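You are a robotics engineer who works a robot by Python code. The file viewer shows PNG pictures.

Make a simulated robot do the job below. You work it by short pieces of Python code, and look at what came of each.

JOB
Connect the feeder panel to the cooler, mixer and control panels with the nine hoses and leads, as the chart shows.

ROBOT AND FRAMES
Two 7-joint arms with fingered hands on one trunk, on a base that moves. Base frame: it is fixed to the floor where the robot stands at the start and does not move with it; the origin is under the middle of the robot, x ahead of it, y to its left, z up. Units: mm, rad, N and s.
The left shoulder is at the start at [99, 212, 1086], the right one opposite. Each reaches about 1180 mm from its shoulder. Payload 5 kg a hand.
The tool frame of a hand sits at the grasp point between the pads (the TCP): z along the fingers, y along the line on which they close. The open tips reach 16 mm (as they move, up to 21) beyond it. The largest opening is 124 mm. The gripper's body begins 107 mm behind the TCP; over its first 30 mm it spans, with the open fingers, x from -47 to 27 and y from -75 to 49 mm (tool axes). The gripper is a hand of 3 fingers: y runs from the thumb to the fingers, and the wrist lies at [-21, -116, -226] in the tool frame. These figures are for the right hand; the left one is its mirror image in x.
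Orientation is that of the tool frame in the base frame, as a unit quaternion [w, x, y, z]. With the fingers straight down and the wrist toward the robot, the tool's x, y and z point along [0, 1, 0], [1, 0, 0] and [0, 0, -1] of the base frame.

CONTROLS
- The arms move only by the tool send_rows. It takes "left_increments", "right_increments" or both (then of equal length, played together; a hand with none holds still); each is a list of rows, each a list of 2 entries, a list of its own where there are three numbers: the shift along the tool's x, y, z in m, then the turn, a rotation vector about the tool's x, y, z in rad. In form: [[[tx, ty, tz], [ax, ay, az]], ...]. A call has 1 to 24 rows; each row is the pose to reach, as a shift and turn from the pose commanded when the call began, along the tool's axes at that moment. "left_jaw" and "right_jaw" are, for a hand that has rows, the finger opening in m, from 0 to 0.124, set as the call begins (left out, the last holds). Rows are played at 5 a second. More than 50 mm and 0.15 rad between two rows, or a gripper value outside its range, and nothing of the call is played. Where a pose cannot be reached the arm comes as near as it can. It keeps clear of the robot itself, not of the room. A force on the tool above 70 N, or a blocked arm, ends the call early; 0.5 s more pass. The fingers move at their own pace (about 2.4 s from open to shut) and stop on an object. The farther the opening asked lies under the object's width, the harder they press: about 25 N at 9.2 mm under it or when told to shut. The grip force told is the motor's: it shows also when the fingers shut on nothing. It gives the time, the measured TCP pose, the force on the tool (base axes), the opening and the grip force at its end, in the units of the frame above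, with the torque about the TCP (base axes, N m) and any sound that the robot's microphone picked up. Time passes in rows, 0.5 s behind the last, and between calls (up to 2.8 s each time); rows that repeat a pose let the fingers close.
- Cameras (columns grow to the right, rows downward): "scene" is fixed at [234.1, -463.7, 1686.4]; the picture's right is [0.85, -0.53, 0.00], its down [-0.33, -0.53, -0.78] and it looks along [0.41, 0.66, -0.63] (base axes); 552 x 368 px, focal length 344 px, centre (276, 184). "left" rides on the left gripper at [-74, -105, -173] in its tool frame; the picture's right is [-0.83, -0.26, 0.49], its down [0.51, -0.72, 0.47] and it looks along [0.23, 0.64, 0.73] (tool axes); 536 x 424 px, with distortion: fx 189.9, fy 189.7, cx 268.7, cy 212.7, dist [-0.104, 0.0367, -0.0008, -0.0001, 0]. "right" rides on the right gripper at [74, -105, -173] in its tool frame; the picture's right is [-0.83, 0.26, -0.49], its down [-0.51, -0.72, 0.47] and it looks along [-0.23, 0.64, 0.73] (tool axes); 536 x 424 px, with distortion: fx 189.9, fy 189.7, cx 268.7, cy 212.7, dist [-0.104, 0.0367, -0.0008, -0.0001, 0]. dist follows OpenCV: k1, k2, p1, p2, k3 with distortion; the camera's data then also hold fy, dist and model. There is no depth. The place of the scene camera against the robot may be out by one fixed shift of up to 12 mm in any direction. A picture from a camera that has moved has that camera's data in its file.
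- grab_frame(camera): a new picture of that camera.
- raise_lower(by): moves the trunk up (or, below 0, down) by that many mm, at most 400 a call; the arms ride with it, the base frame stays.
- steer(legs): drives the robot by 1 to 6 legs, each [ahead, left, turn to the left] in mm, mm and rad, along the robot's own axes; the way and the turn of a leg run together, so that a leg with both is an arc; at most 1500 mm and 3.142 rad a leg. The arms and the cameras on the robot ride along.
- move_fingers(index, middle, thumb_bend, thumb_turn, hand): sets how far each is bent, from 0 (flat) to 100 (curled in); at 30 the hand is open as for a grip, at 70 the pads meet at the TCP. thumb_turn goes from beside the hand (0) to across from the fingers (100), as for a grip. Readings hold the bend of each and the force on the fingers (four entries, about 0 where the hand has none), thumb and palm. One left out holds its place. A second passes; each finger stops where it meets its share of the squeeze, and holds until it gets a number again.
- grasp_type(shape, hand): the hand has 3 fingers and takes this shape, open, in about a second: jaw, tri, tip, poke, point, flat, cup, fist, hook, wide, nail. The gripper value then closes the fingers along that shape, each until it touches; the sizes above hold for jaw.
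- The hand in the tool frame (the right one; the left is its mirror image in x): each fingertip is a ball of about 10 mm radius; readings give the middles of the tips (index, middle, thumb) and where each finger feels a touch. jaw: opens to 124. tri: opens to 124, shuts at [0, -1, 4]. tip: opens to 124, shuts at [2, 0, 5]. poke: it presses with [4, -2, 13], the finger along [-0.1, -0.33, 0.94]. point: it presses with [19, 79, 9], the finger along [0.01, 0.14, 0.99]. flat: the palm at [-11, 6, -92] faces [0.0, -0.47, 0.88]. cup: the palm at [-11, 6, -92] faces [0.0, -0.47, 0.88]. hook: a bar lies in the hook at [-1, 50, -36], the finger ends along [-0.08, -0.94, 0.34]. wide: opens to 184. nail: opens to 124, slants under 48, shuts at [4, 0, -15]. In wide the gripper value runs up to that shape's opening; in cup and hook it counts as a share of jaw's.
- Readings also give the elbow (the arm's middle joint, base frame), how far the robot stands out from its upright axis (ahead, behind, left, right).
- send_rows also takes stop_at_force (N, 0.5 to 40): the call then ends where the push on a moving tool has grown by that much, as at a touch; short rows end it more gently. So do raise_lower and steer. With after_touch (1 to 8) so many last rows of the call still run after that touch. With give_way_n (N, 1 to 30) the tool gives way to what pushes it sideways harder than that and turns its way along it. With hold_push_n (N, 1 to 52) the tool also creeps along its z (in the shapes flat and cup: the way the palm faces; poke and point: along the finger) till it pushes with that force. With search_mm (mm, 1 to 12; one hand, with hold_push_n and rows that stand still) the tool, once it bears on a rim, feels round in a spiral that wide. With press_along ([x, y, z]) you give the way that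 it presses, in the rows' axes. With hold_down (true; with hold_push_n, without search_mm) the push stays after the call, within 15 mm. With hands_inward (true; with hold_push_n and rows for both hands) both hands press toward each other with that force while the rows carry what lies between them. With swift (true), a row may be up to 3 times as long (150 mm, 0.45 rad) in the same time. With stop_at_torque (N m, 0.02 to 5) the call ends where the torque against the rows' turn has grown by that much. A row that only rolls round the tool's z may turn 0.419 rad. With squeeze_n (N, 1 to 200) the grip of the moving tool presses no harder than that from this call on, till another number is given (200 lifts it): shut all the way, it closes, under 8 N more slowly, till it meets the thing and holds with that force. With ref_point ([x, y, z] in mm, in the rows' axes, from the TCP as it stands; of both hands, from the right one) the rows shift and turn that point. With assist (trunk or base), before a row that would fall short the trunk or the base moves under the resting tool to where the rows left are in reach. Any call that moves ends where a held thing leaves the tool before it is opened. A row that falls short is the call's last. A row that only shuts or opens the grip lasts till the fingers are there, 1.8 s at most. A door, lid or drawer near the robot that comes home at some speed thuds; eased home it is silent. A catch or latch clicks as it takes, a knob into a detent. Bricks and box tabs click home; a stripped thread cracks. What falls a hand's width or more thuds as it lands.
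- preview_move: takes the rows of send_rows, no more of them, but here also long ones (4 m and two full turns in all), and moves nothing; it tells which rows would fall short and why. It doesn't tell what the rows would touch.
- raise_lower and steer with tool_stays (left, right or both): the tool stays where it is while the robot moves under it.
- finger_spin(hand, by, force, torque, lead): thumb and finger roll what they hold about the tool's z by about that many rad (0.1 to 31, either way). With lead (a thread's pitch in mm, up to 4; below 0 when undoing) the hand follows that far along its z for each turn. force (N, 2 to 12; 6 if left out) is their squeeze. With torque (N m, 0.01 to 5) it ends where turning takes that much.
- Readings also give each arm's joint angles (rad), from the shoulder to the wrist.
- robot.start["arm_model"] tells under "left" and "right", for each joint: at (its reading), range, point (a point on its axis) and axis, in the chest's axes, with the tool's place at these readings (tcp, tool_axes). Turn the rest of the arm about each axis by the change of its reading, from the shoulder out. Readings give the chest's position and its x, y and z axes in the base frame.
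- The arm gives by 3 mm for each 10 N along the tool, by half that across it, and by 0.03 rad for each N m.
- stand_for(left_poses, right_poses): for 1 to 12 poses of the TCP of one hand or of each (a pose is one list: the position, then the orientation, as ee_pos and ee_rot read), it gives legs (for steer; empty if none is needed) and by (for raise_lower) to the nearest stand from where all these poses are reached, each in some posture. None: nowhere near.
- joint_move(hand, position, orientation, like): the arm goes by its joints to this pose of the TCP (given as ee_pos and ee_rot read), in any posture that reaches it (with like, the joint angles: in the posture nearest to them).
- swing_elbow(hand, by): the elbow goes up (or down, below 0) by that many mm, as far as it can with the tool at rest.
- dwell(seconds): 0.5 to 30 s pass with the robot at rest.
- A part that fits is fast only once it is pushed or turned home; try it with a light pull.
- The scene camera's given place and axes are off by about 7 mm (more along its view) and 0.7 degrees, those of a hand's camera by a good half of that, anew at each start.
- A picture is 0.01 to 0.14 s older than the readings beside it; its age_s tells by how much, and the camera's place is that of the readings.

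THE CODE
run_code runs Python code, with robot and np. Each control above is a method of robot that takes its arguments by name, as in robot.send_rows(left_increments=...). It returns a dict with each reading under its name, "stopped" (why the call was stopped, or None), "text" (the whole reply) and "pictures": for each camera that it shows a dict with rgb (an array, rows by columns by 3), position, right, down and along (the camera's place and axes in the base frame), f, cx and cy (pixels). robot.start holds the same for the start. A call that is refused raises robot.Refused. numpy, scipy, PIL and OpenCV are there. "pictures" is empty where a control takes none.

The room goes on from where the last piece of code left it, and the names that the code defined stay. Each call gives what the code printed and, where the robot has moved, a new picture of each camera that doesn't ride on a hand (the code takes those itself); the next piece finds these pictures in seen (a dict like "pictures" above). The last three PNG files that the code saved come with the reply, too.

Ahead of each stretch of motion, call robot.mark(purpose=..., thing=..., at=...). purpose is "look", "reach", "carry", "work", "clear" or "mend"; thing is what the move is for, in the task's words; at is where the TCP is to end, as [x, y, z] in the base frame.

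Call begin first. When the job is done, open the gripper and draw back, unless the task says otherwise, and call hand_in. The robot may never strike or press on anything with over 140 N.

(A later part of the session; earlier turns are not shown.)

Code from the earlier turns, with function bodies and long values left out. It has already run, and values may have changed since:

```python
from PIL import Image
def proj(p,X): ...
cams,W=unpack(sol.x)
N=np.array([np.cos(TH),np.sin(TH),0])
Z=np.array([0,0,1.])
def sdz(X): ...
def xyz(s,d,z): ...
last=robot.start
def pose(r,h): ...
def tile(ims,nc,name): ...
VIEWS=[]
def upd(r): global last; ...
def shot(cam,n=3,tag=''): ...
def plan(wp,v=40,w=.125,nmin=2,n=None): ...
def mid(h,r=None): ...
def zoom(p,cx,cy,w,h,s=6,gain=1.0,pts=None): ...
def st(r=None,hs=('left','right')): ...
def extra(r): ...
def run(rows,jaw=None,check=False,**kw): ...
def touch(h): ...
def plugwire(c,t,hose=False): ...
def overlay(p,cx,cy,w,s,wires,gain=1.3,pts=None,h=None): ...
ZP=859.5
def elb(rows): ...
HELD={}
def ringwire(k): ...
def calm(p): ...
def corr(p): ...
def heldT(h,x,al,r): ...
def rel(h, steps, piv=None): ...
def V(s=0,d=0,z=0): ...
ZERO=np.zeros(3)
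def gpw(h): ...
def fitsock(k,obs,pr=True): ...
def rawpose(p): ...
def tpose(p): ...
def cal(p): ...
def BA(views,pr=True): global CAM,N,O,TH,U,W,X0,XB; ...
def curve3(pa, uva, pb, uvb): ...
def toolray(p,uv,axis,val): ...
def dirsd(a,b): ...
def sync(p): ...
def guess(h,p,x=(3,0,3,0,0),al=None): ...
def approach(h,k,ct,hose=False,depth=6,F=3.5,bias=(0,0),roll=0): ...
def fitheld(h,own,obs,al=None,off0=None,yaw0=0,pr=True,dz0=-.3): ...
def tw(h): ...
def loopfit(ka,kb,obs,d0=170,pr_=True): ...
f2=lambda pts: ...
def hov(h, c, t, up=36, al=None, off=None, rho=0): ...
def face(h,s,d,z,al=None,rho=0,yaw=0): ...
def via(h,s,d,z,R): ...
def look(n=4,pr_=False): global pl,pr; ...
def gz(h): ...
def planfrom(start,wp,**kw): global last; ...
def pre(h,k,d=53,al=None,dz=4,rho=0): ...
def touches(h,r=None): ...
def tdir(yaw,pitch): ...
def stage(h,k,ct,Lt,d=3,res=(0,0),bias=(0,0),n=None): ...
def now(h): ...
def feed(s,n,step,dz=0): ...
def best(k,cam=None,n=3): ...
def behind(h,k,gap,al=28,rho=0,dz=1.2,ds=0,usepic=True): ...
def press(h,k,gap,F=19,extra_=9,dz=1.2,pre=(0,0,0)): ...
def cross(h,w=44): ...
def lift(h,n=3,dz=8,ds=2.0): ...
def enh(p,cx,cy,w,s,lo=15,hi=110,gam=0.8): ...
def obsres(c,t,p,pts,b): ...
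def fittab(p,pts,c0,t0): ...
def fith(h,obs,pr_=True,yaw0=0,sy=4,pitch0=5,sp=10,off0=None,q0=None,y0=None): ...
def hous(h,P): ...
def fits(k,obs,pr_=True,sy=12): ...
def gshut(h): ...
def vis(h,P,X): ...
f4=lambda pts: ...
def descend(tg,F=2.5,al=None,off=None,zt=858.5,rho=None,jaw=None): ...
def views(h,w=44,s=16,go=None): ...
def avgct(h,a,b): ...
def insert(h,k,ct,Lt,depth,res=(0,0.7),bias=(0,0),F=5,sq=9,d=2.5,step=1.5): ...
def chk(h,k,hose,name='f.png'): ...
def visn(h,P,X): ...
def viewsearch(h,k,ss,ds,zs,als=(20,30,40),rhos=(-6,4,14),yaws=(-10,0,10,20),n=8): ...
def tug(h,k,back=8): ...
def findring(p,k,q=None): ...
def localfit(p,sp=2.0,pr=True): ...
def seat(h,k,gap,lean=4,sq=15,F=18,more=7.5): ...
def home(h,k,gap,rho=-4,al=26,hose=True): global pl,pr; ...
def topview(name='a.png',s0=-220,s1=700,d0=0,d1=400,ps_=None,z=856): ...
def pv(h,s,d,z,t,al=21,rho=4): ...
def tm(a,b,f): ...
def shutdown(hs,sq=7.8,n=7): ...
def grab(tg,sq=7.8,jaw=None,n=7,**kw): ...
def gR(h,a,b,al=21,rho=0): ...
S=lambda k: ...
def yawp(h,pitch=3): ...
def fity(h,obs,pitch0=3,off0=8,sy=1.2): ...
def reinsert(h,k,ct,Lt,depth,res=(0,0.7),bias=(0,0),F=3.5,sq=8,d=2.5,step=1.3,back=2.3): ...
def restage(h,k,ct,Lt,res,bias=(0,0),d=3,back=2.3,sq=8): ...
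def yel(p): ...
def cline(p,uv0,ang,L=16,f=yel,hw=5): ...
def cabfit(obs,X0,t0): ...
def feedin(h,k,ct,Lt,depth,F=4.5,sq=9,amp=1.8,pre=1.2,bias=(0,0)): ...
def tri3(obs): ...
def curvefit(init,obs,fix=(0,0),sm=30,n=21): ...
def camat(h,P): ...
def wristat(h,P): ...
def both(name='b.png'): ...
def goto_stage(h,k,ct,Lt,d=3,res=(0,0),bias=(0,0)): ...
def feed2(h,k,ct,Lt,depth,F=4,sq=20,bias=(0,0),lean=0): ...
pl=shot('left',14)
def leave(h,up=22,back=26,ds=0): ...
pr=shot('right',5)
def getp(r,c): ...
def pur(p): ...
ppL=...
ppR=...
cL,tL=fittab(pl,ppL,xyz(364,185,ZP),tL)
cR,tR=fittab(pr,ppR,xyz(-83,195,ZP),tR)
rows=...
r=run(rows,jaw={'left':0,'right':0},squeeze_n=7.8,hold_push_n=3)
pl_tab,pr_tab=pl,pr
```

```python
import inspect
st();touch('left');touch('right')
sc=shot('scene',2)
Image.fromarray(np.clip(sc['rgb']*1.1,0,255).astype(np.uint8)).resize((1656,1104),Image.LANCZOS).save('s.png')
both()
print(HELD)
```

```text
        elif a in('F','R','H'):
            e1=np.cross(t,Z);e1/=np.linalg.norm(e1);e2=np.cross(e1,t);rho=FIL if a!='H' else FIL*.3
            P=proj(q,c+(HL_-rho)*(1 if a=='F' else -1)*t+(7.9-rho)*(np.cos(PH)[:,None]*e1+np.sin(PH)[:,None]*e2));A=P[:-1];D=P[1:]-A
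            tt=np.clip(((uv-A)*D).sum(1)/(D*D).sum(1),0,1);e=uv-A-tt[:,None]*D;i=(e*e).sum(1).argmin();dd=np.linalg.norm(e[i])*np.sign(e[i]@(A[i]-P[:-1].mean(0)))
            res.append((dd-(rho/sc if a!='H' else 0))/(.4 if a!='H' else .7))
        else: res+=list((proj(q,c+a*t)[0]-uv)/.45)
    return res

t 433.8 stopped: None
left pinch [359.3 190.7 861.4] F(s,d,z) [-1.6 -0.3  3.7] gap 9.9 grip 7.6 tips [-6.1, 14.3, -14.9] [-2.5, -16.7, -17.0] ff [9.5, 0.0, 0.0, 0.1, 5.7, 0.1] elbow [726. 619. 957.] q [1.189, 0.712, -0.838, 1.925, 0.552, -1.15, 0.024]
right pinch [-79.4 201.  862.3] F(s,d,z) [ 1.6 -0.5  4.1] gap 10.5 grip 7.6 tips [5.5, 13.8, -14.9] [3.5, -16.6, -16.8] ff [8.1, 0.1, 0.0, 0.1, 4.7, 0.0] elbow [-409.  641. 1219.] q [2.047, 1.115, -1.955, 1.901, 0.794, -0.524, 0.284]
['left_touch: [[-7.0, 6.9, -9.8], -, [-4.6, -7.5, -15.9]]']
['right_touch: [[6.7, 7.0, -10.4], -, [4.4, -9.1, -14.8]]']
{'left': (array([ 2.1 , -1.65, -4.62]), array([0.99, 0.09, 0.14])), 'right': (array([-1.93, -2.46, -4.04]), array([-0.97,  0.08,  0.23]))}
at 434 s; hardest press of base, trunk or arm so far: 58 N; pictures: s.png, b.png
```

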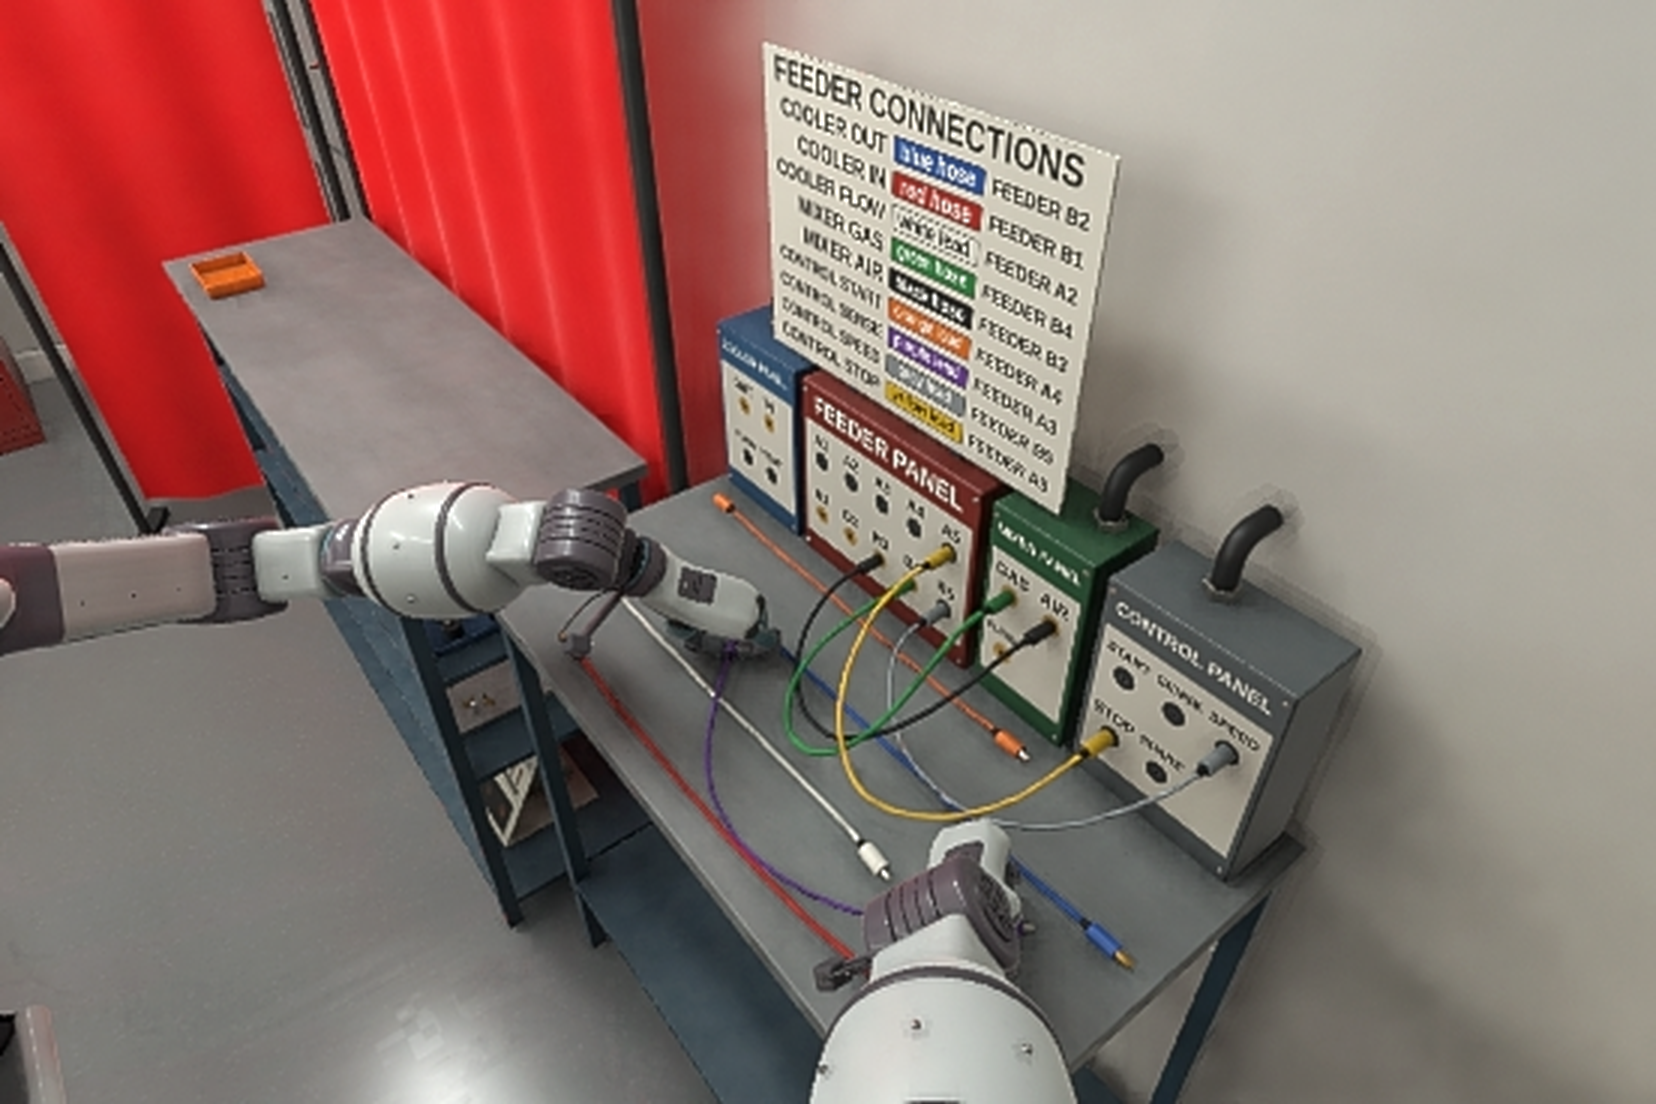

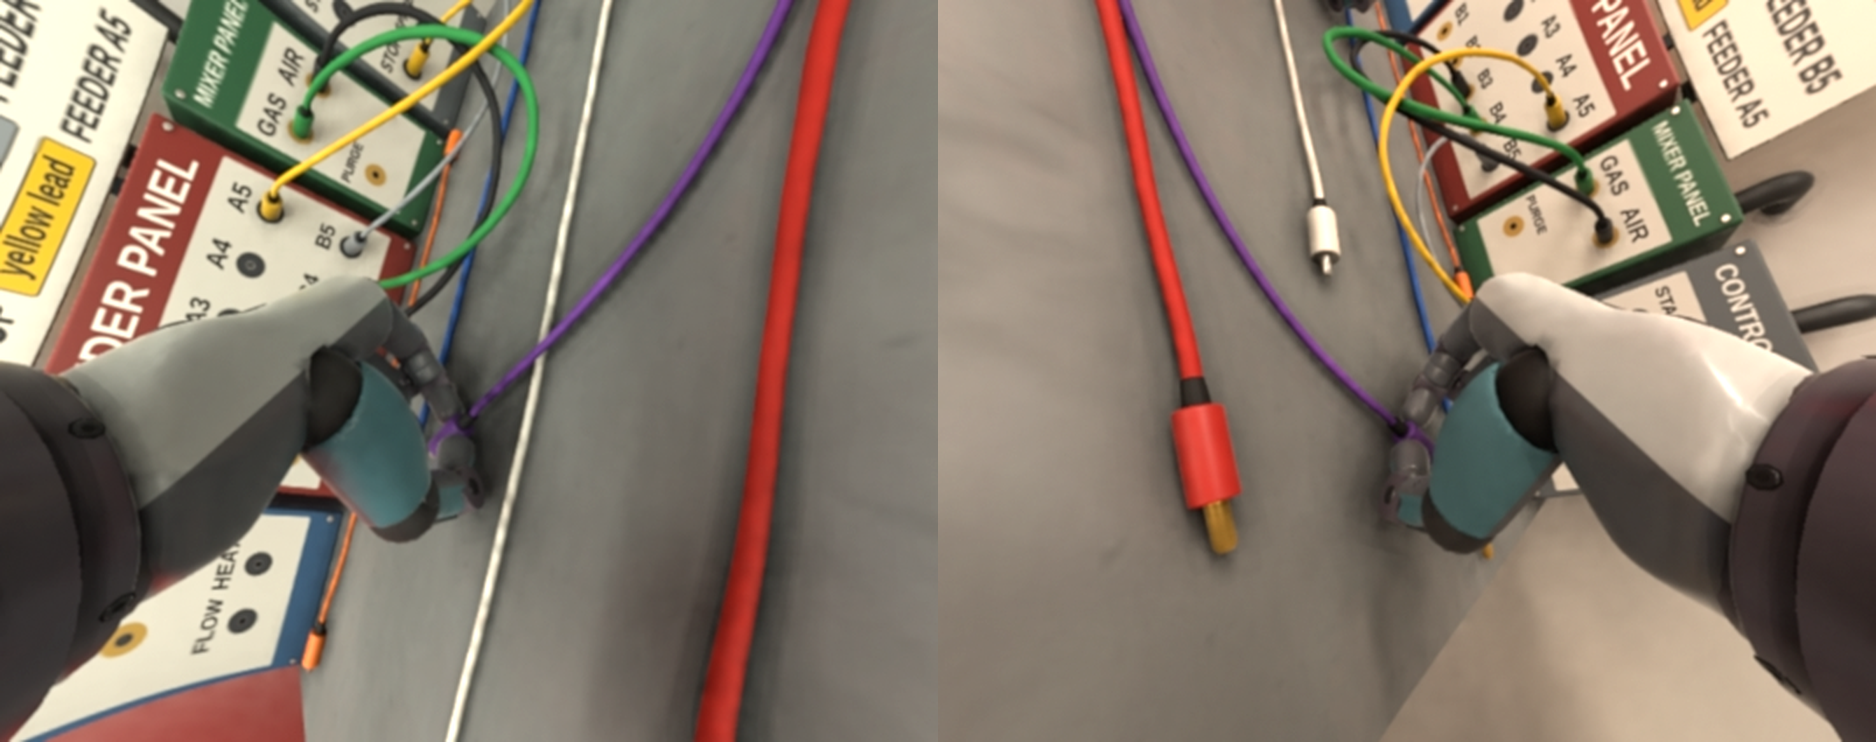

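```python
p0,R0=pose(last,'left')
wp={'left':[via('left',358,189,905,R0),via('left',349,165,950,gR('left',.45,-.89,24,2)),via('left',330,98,1006,gR('left',.08,-1,23,-2)),face('left',322.5,43,1006,23,-3)]}
rows=plan(wp,v=30,w=.11)
elb(rows);print(len(rows['left']),hous('left',rows['left'][-1]).round())
print([sdz(p+R@mid('left')).round().tolist() for p,R in rows['left']])
robot.mark(purpose='carry',thing='purple lead to FEEDER A3',at=list(rows['left'][-1][0].round(1)))
r=run(rows,jaw={'left':0},check=True,squeeze_n=20);st();touch('left');touch('right')
look(4);both()
tile([zoom(pl,257,248,44,44,20,1.5),zoom(pr,*proj(cal(pr),W['A3']-20*N)[0],44,44,20,1.8)],2,'z.png');print(proj(cal(pr),W['A3']-20*N))
```

```text
left 12 rows; elbow min z [722. 616. 962.] end [ 630.  472. 1086.] margin 0.58
12 [ 379.   45. 1179.]
[[359.0, 190.0, 870.0], [358.0, 188.0, 888.0], [355.0, 183.0, 915.0], [352.0, 175.0, 931.0], [349.0, 165.0, 945.0], [345.0, 153.0, 959.0], [340.0, 138.0, 973.0], [335.0, 120.0, 987.0], [330.0, 96.0, 998.0], [325.0, 70.0, 1005.0], [322.0, 52.0, 1006.0], [321.0, 44.0, 1006.0]]
t 436.7 stopped: None
left pinch [ 323.5   43.  1003.4] F(s,d,z) [-0.2  0.3  0.6] gap 8.6 grip 9.1 tips [-5.6, 12.9, -13.5] [-2.5, -16.7, -17.0] ff [9.1, 0.0, 0.0, 0.0, 9.0, 0.0] elbow [ 627.  473. 1077.] q [1.644, 0.478, -0.855, 1.276, 1.367, -1.297, -1.131]
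right pinch [-79.3 201.5 862.1] F(s,d,z) [-0.  -0.1  3.1] gap 10.6 grip 7.9 tips [6.5, 12.9, -15.4] [3.5, -16.6, -16.8] ff [9.8, 0.0, 0.0, 0.0, 7.3, 0.1] elbow [-406.  638. 1218.] q [2.047, 1.115, -1.955, 1.901, 0.794, -0.525, 0.284]
['left_touch: [[-5.3, 5.5, -13.4], -, [-3.4, -9.3, -14.1]]']
['right_touch: [[6.2, 5.3, -11.8], -, [3.6, -9.2, -14.4]]']
left 9 sockets; pinch pic [ 323.1   41.9 1004. ] read [ 323.5   43.  1003.4]
right 4 sockets; pinch pic [-79.3 200.5 860.8] read [-79.3 201.5 862.1]
[[333.64  16.02]]
at 441 s; hardest press of base, trunk or arm so far: 58 N; pictures: scene, b.png, z.png
```

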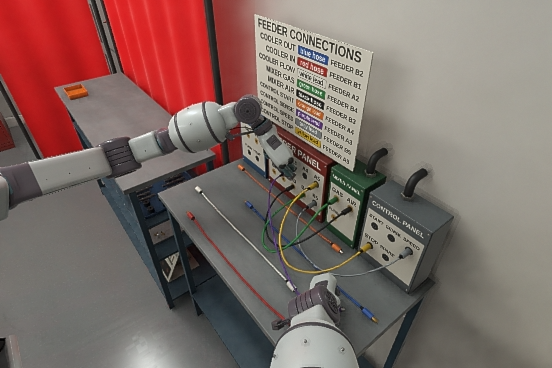

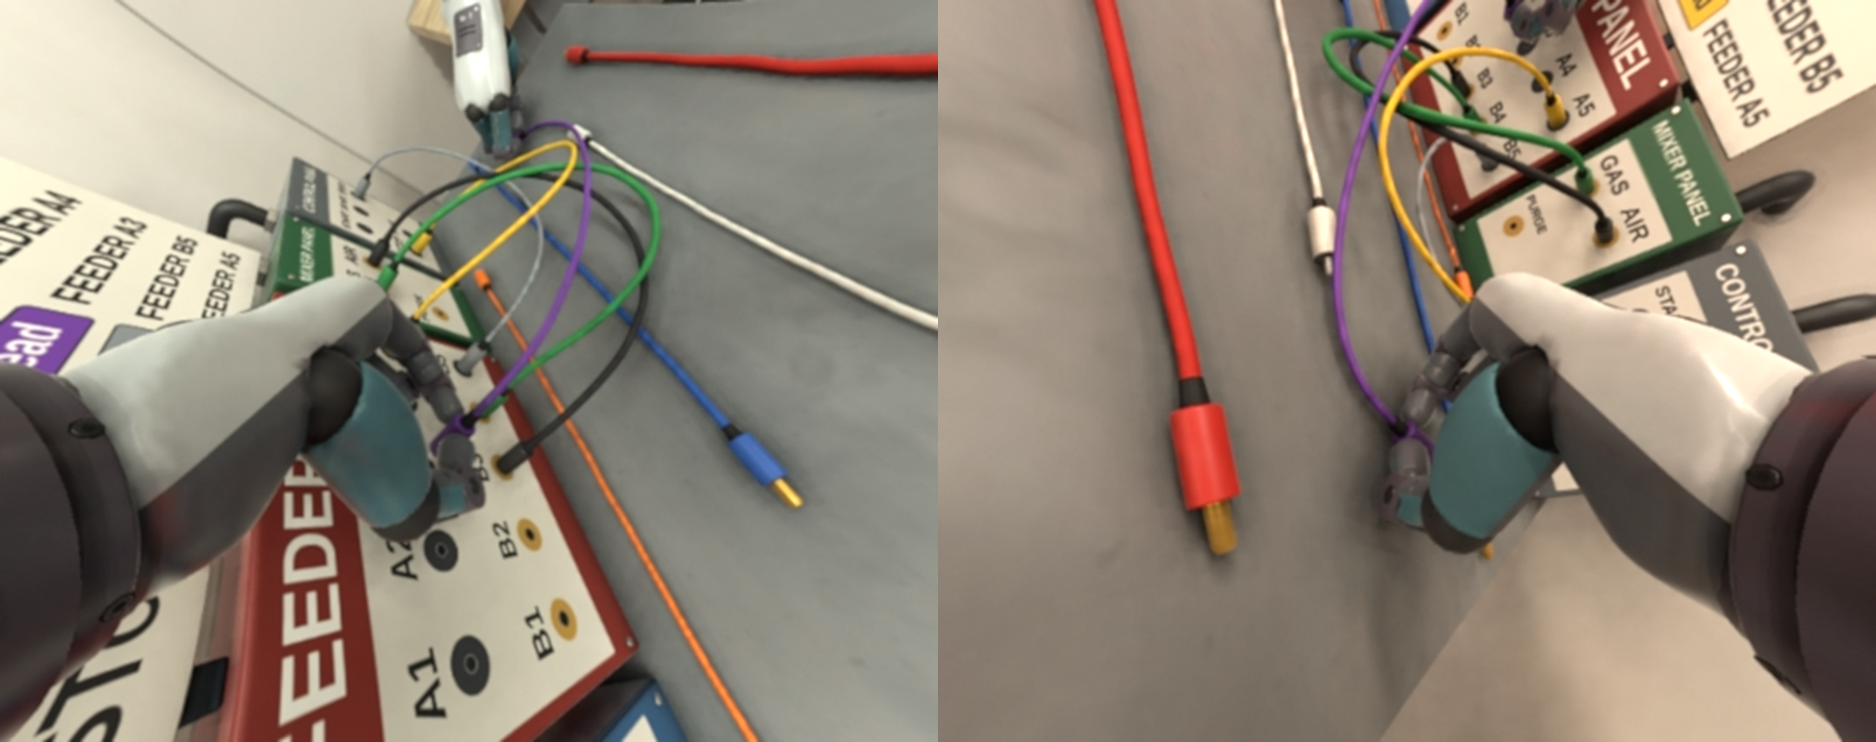

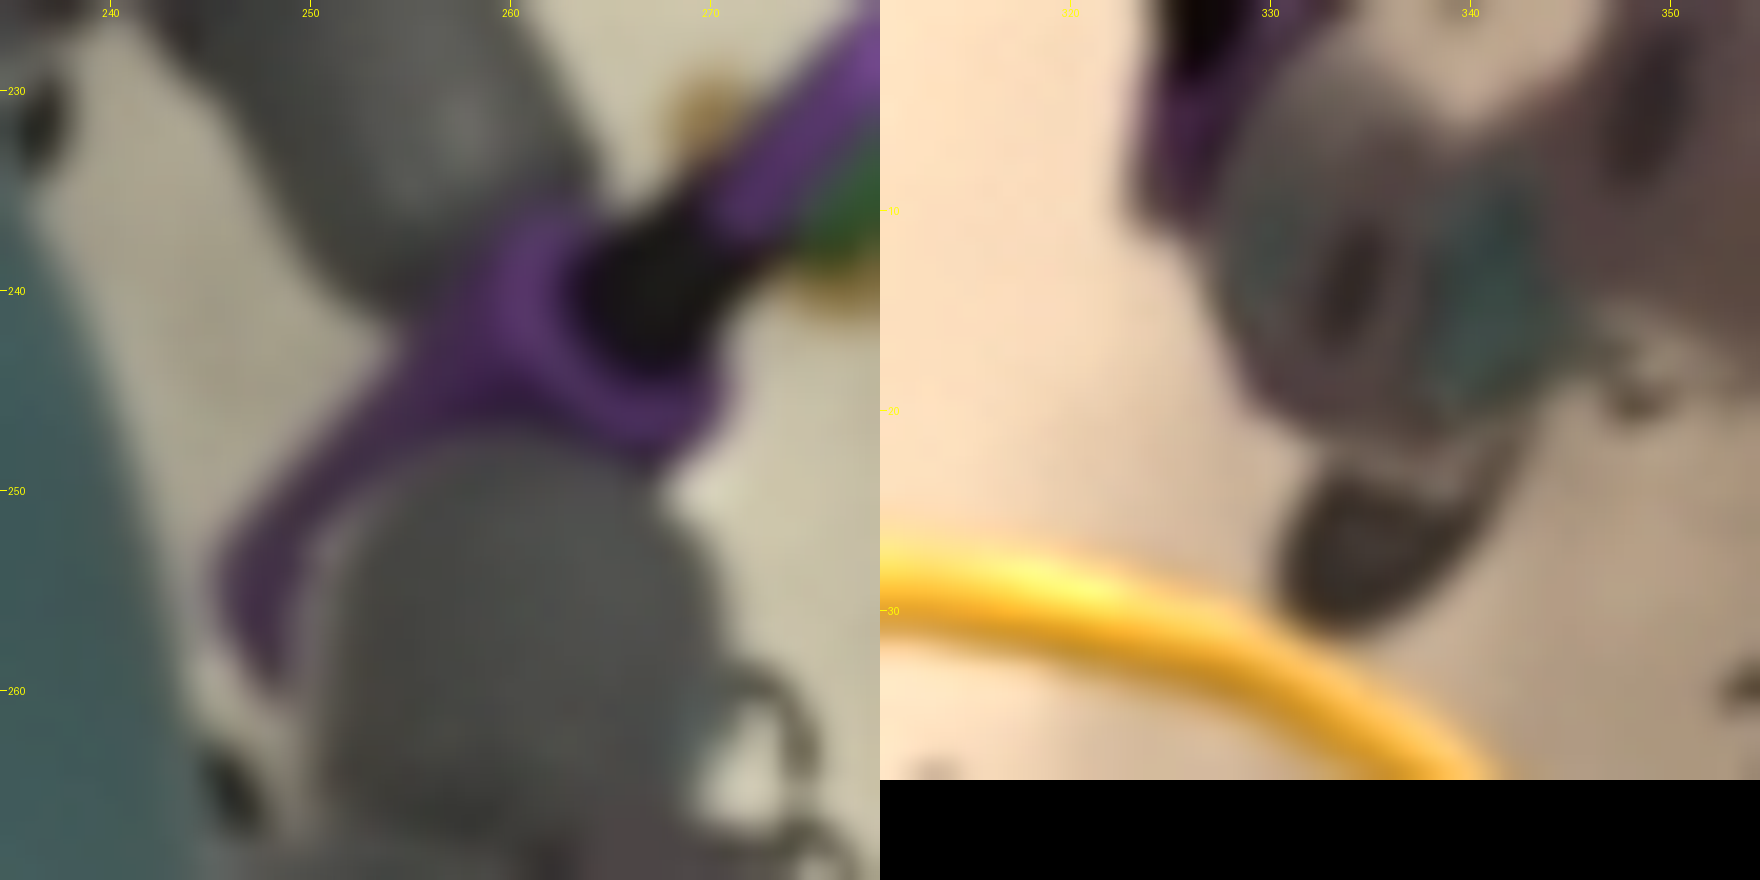

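```python
pts=[('edge',(254.5,242.5)),('edge',(249.5,248.25)),('edge',(246.6,251.6)),('F',(245,254.75)),('F',(246.25,258.5)),('F',(248.25,260.35)),('R',(262.25,235.65)),('R',(271.35,244.75)),('edge',(268.7,248.8)),(-25,(270.6,236.4))]
ct=fity('left',[(pl,pts)],0,7.5)
chk('left','A3',False)
tile([zoom(pl_tab,257,248,44,44,20,1.5),overlay(pl,257,248,44,20,plugwire(*ct)+ringwire('A3'),1.5)],2,'z.png')
```

```text
yaw prior 2.7
left pitch,yaw,off,dy,dz [-1.93  1.54  5.51 -0.27 -1.98] bias [0.07 0.07] cost 2.7 
  tip(27) [322.86   9.64 998.78] +- [0.67 0.87 0.77] dir(s,z) deg [-1.18 -3.17] tool c,t [-0.6  -2.03 -9.73] [0.9  0.03 0.44]
at 441 s; hardest press of base, trunk or arm so far: 58 N; pictures: f.png, z.png
```

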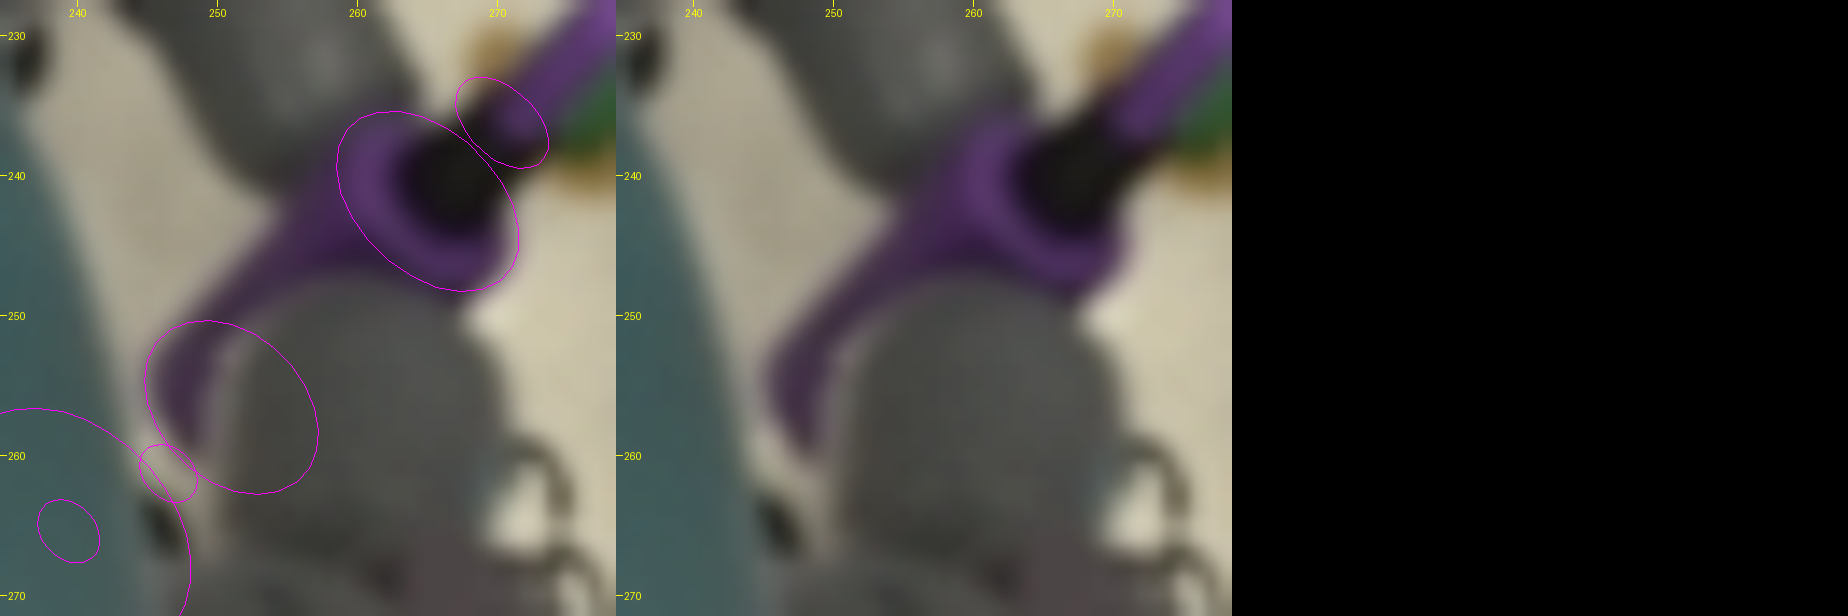

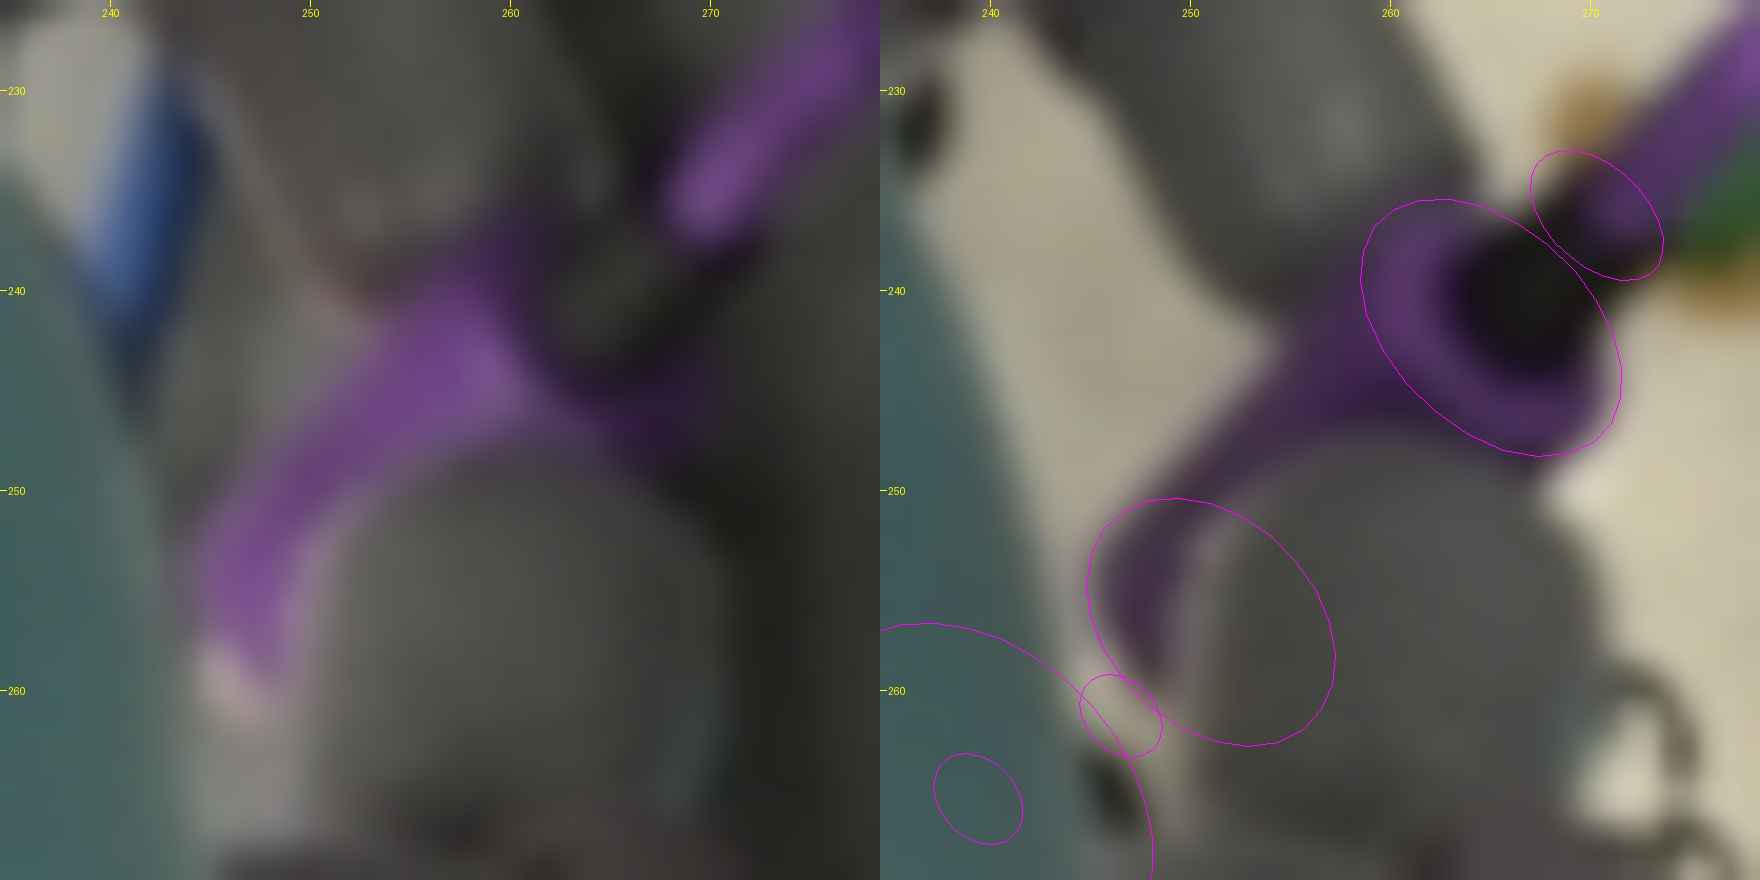

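```python
goto_stage('left','A3',ct,25.5,3.2,res=(-0.5,-1.5));touch('left')
tile([zoom(pl,257,248,44,44,20,1.5),overlay(pl,257,248,44,20,plugwire(*now('left'))+ringwire('A3'),1.5)],2,'z.png')
```

```text
left shift [-0.4 -7.9  3.5] turn 1.8
t 442.5 stopped: None
left pinch [ 321.7   34.4 1007.1] F(s,d,z) [-0.1  0.   0.2] gap 6.9 grip 8.6 tips [-6.7, 11.7, -15.0] [-3.0, -15.9, -16.3] ff [6.6, 0.0, 0.0, 0.0, 6.5, 0.0] elbow [ 626.  471. 1079.] q [1.646, 0.473, -0.852, 1.269, 1.351, -1.276, -1.134]
left 10 sockets; pinch pic [ 322.4   34.6 1007.3] read [ 321.7   34.4 1007.1]
right 4 sockets; pinch pic [-79.2 199.9 860.9] read [-79.3 200.9 862.2]
tip [ 322.2    2.8 1002.8] socket [ 322.5    0.  1002.3] [-0.7 -1.8]
['left_touch: [[-0.3, 5.1, -6.5], -, [2.4, -9.8, -5.3]]']
at 449 s; hardest press of base, trunk or arm so far: 58 N; pictures: scene, z.png
```

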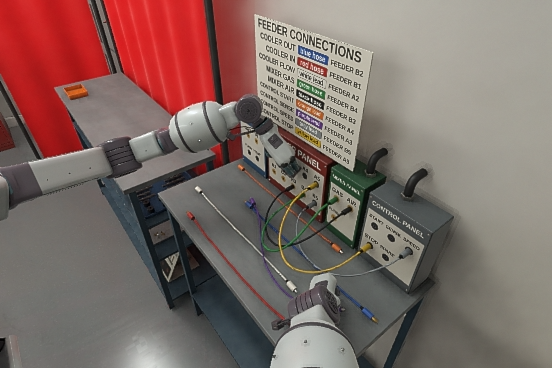

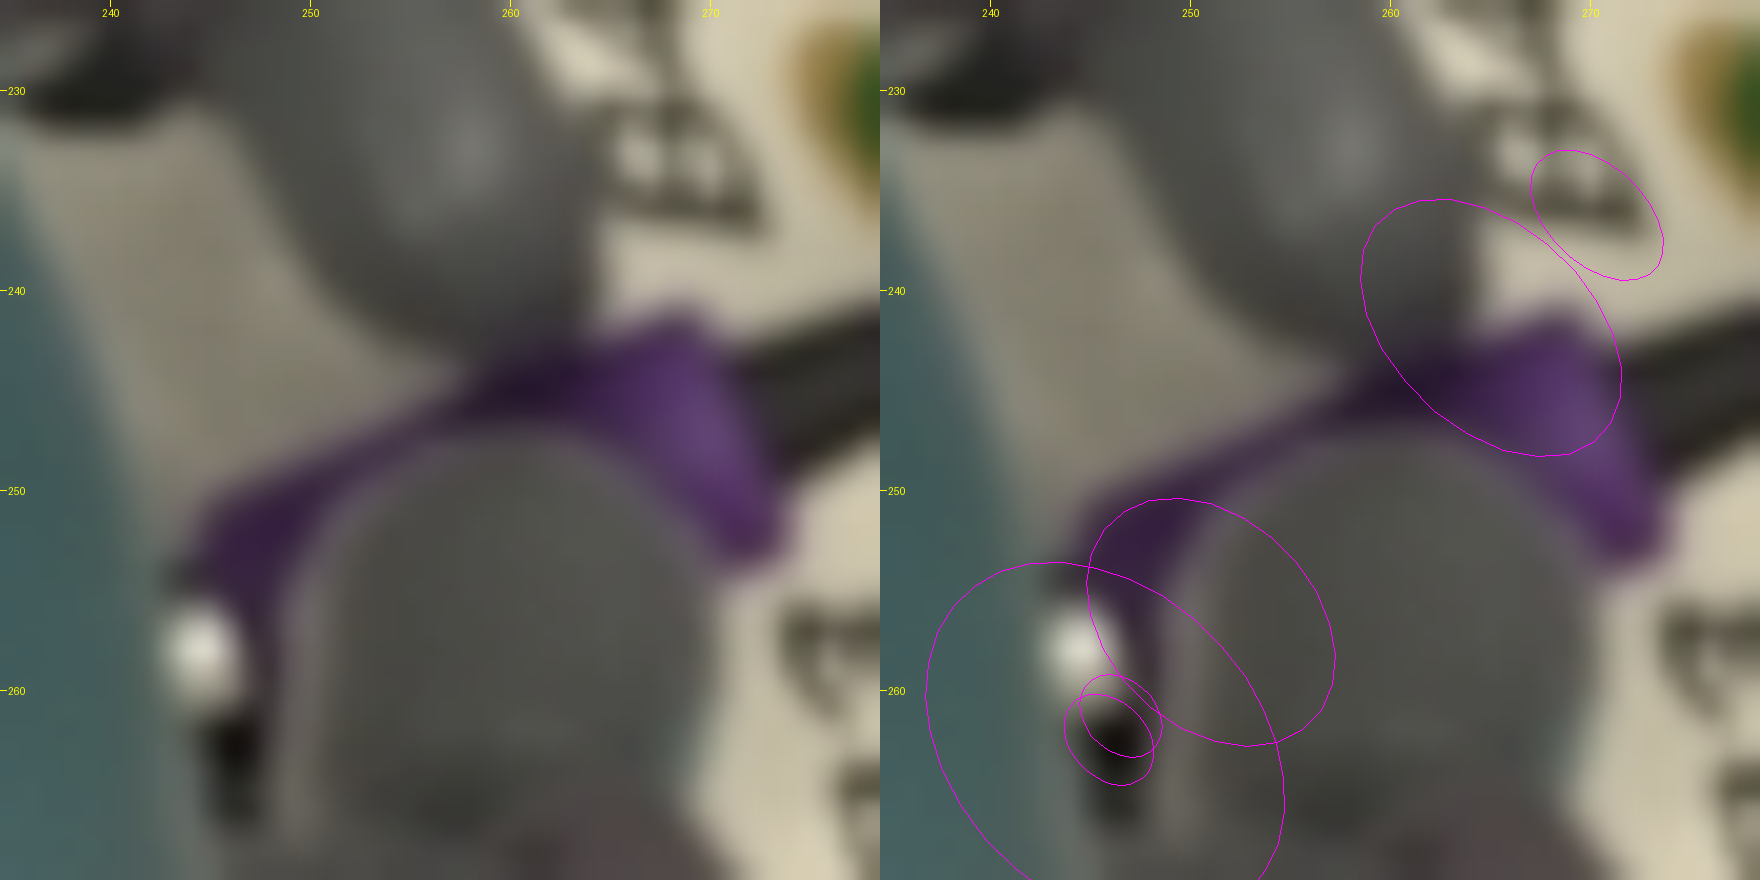

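```python
old=[v for v in VIEWS if v['cam']=='right'][-2]
tile([overlay(old,333,22,44,20,plugwire(*ct)+ringwire('A3'),1.8)],1,'z.png')
upd(robot.dwell(seconds=0.5));st();touch('left');touch('right')
look(3);both()
sc=shot('scene',2)
zoom(sc,290,240,200,160,8,1.15).save('s.png')
```

```text
t 449.9 stopped: None
left pinch [ 321.2   34.6 1007.4] F(s,d,z) [-0.6 -0.1  0. ] gap 0.0 grip 20.2 tips [-7.2, 4.7, -15.0] [-2.5, -7.6, -16.9] ff [0.0, 0.0, 0.0, 0.0, 0.0, 0.0] elbow [ 626.  471. 1079.] q [1.646, 0.473, -0.852, 1.269, 1.351, -1.276, -1.136]
right pinch [-79.3 200.9 862.2] F(s,d,z) [0.4 1.2 4.8] gap 9.9 grip 8.0 tips [5.5, 14.0, -14.7] [3.5, -16.6, -16.8] ff [10.6, 0.1, 0.0, 0.1, 7.4, 0.0] elbow [-411.  641. 1218.] q [2.049, 1.117, -1.955, 1.901, 0.796, -0.524, 0.284]
[]
['right_touch: [[6.0, 6.7, -11.0], -, [2.8, -8.8, -13.3]]']
left 10 sockets; pinch pic [ 321.8   34.6 1007.5] read [ 321.2   34.6 1007.4]
right 4 sockets; pinch pic [-79.1 200.  860.9] read [-79.3 200.9 862.2]
at 450 s; hardest press of base, trunk or arm so far: 58 N; pictures: scene, z.png, b.png, s.png
```

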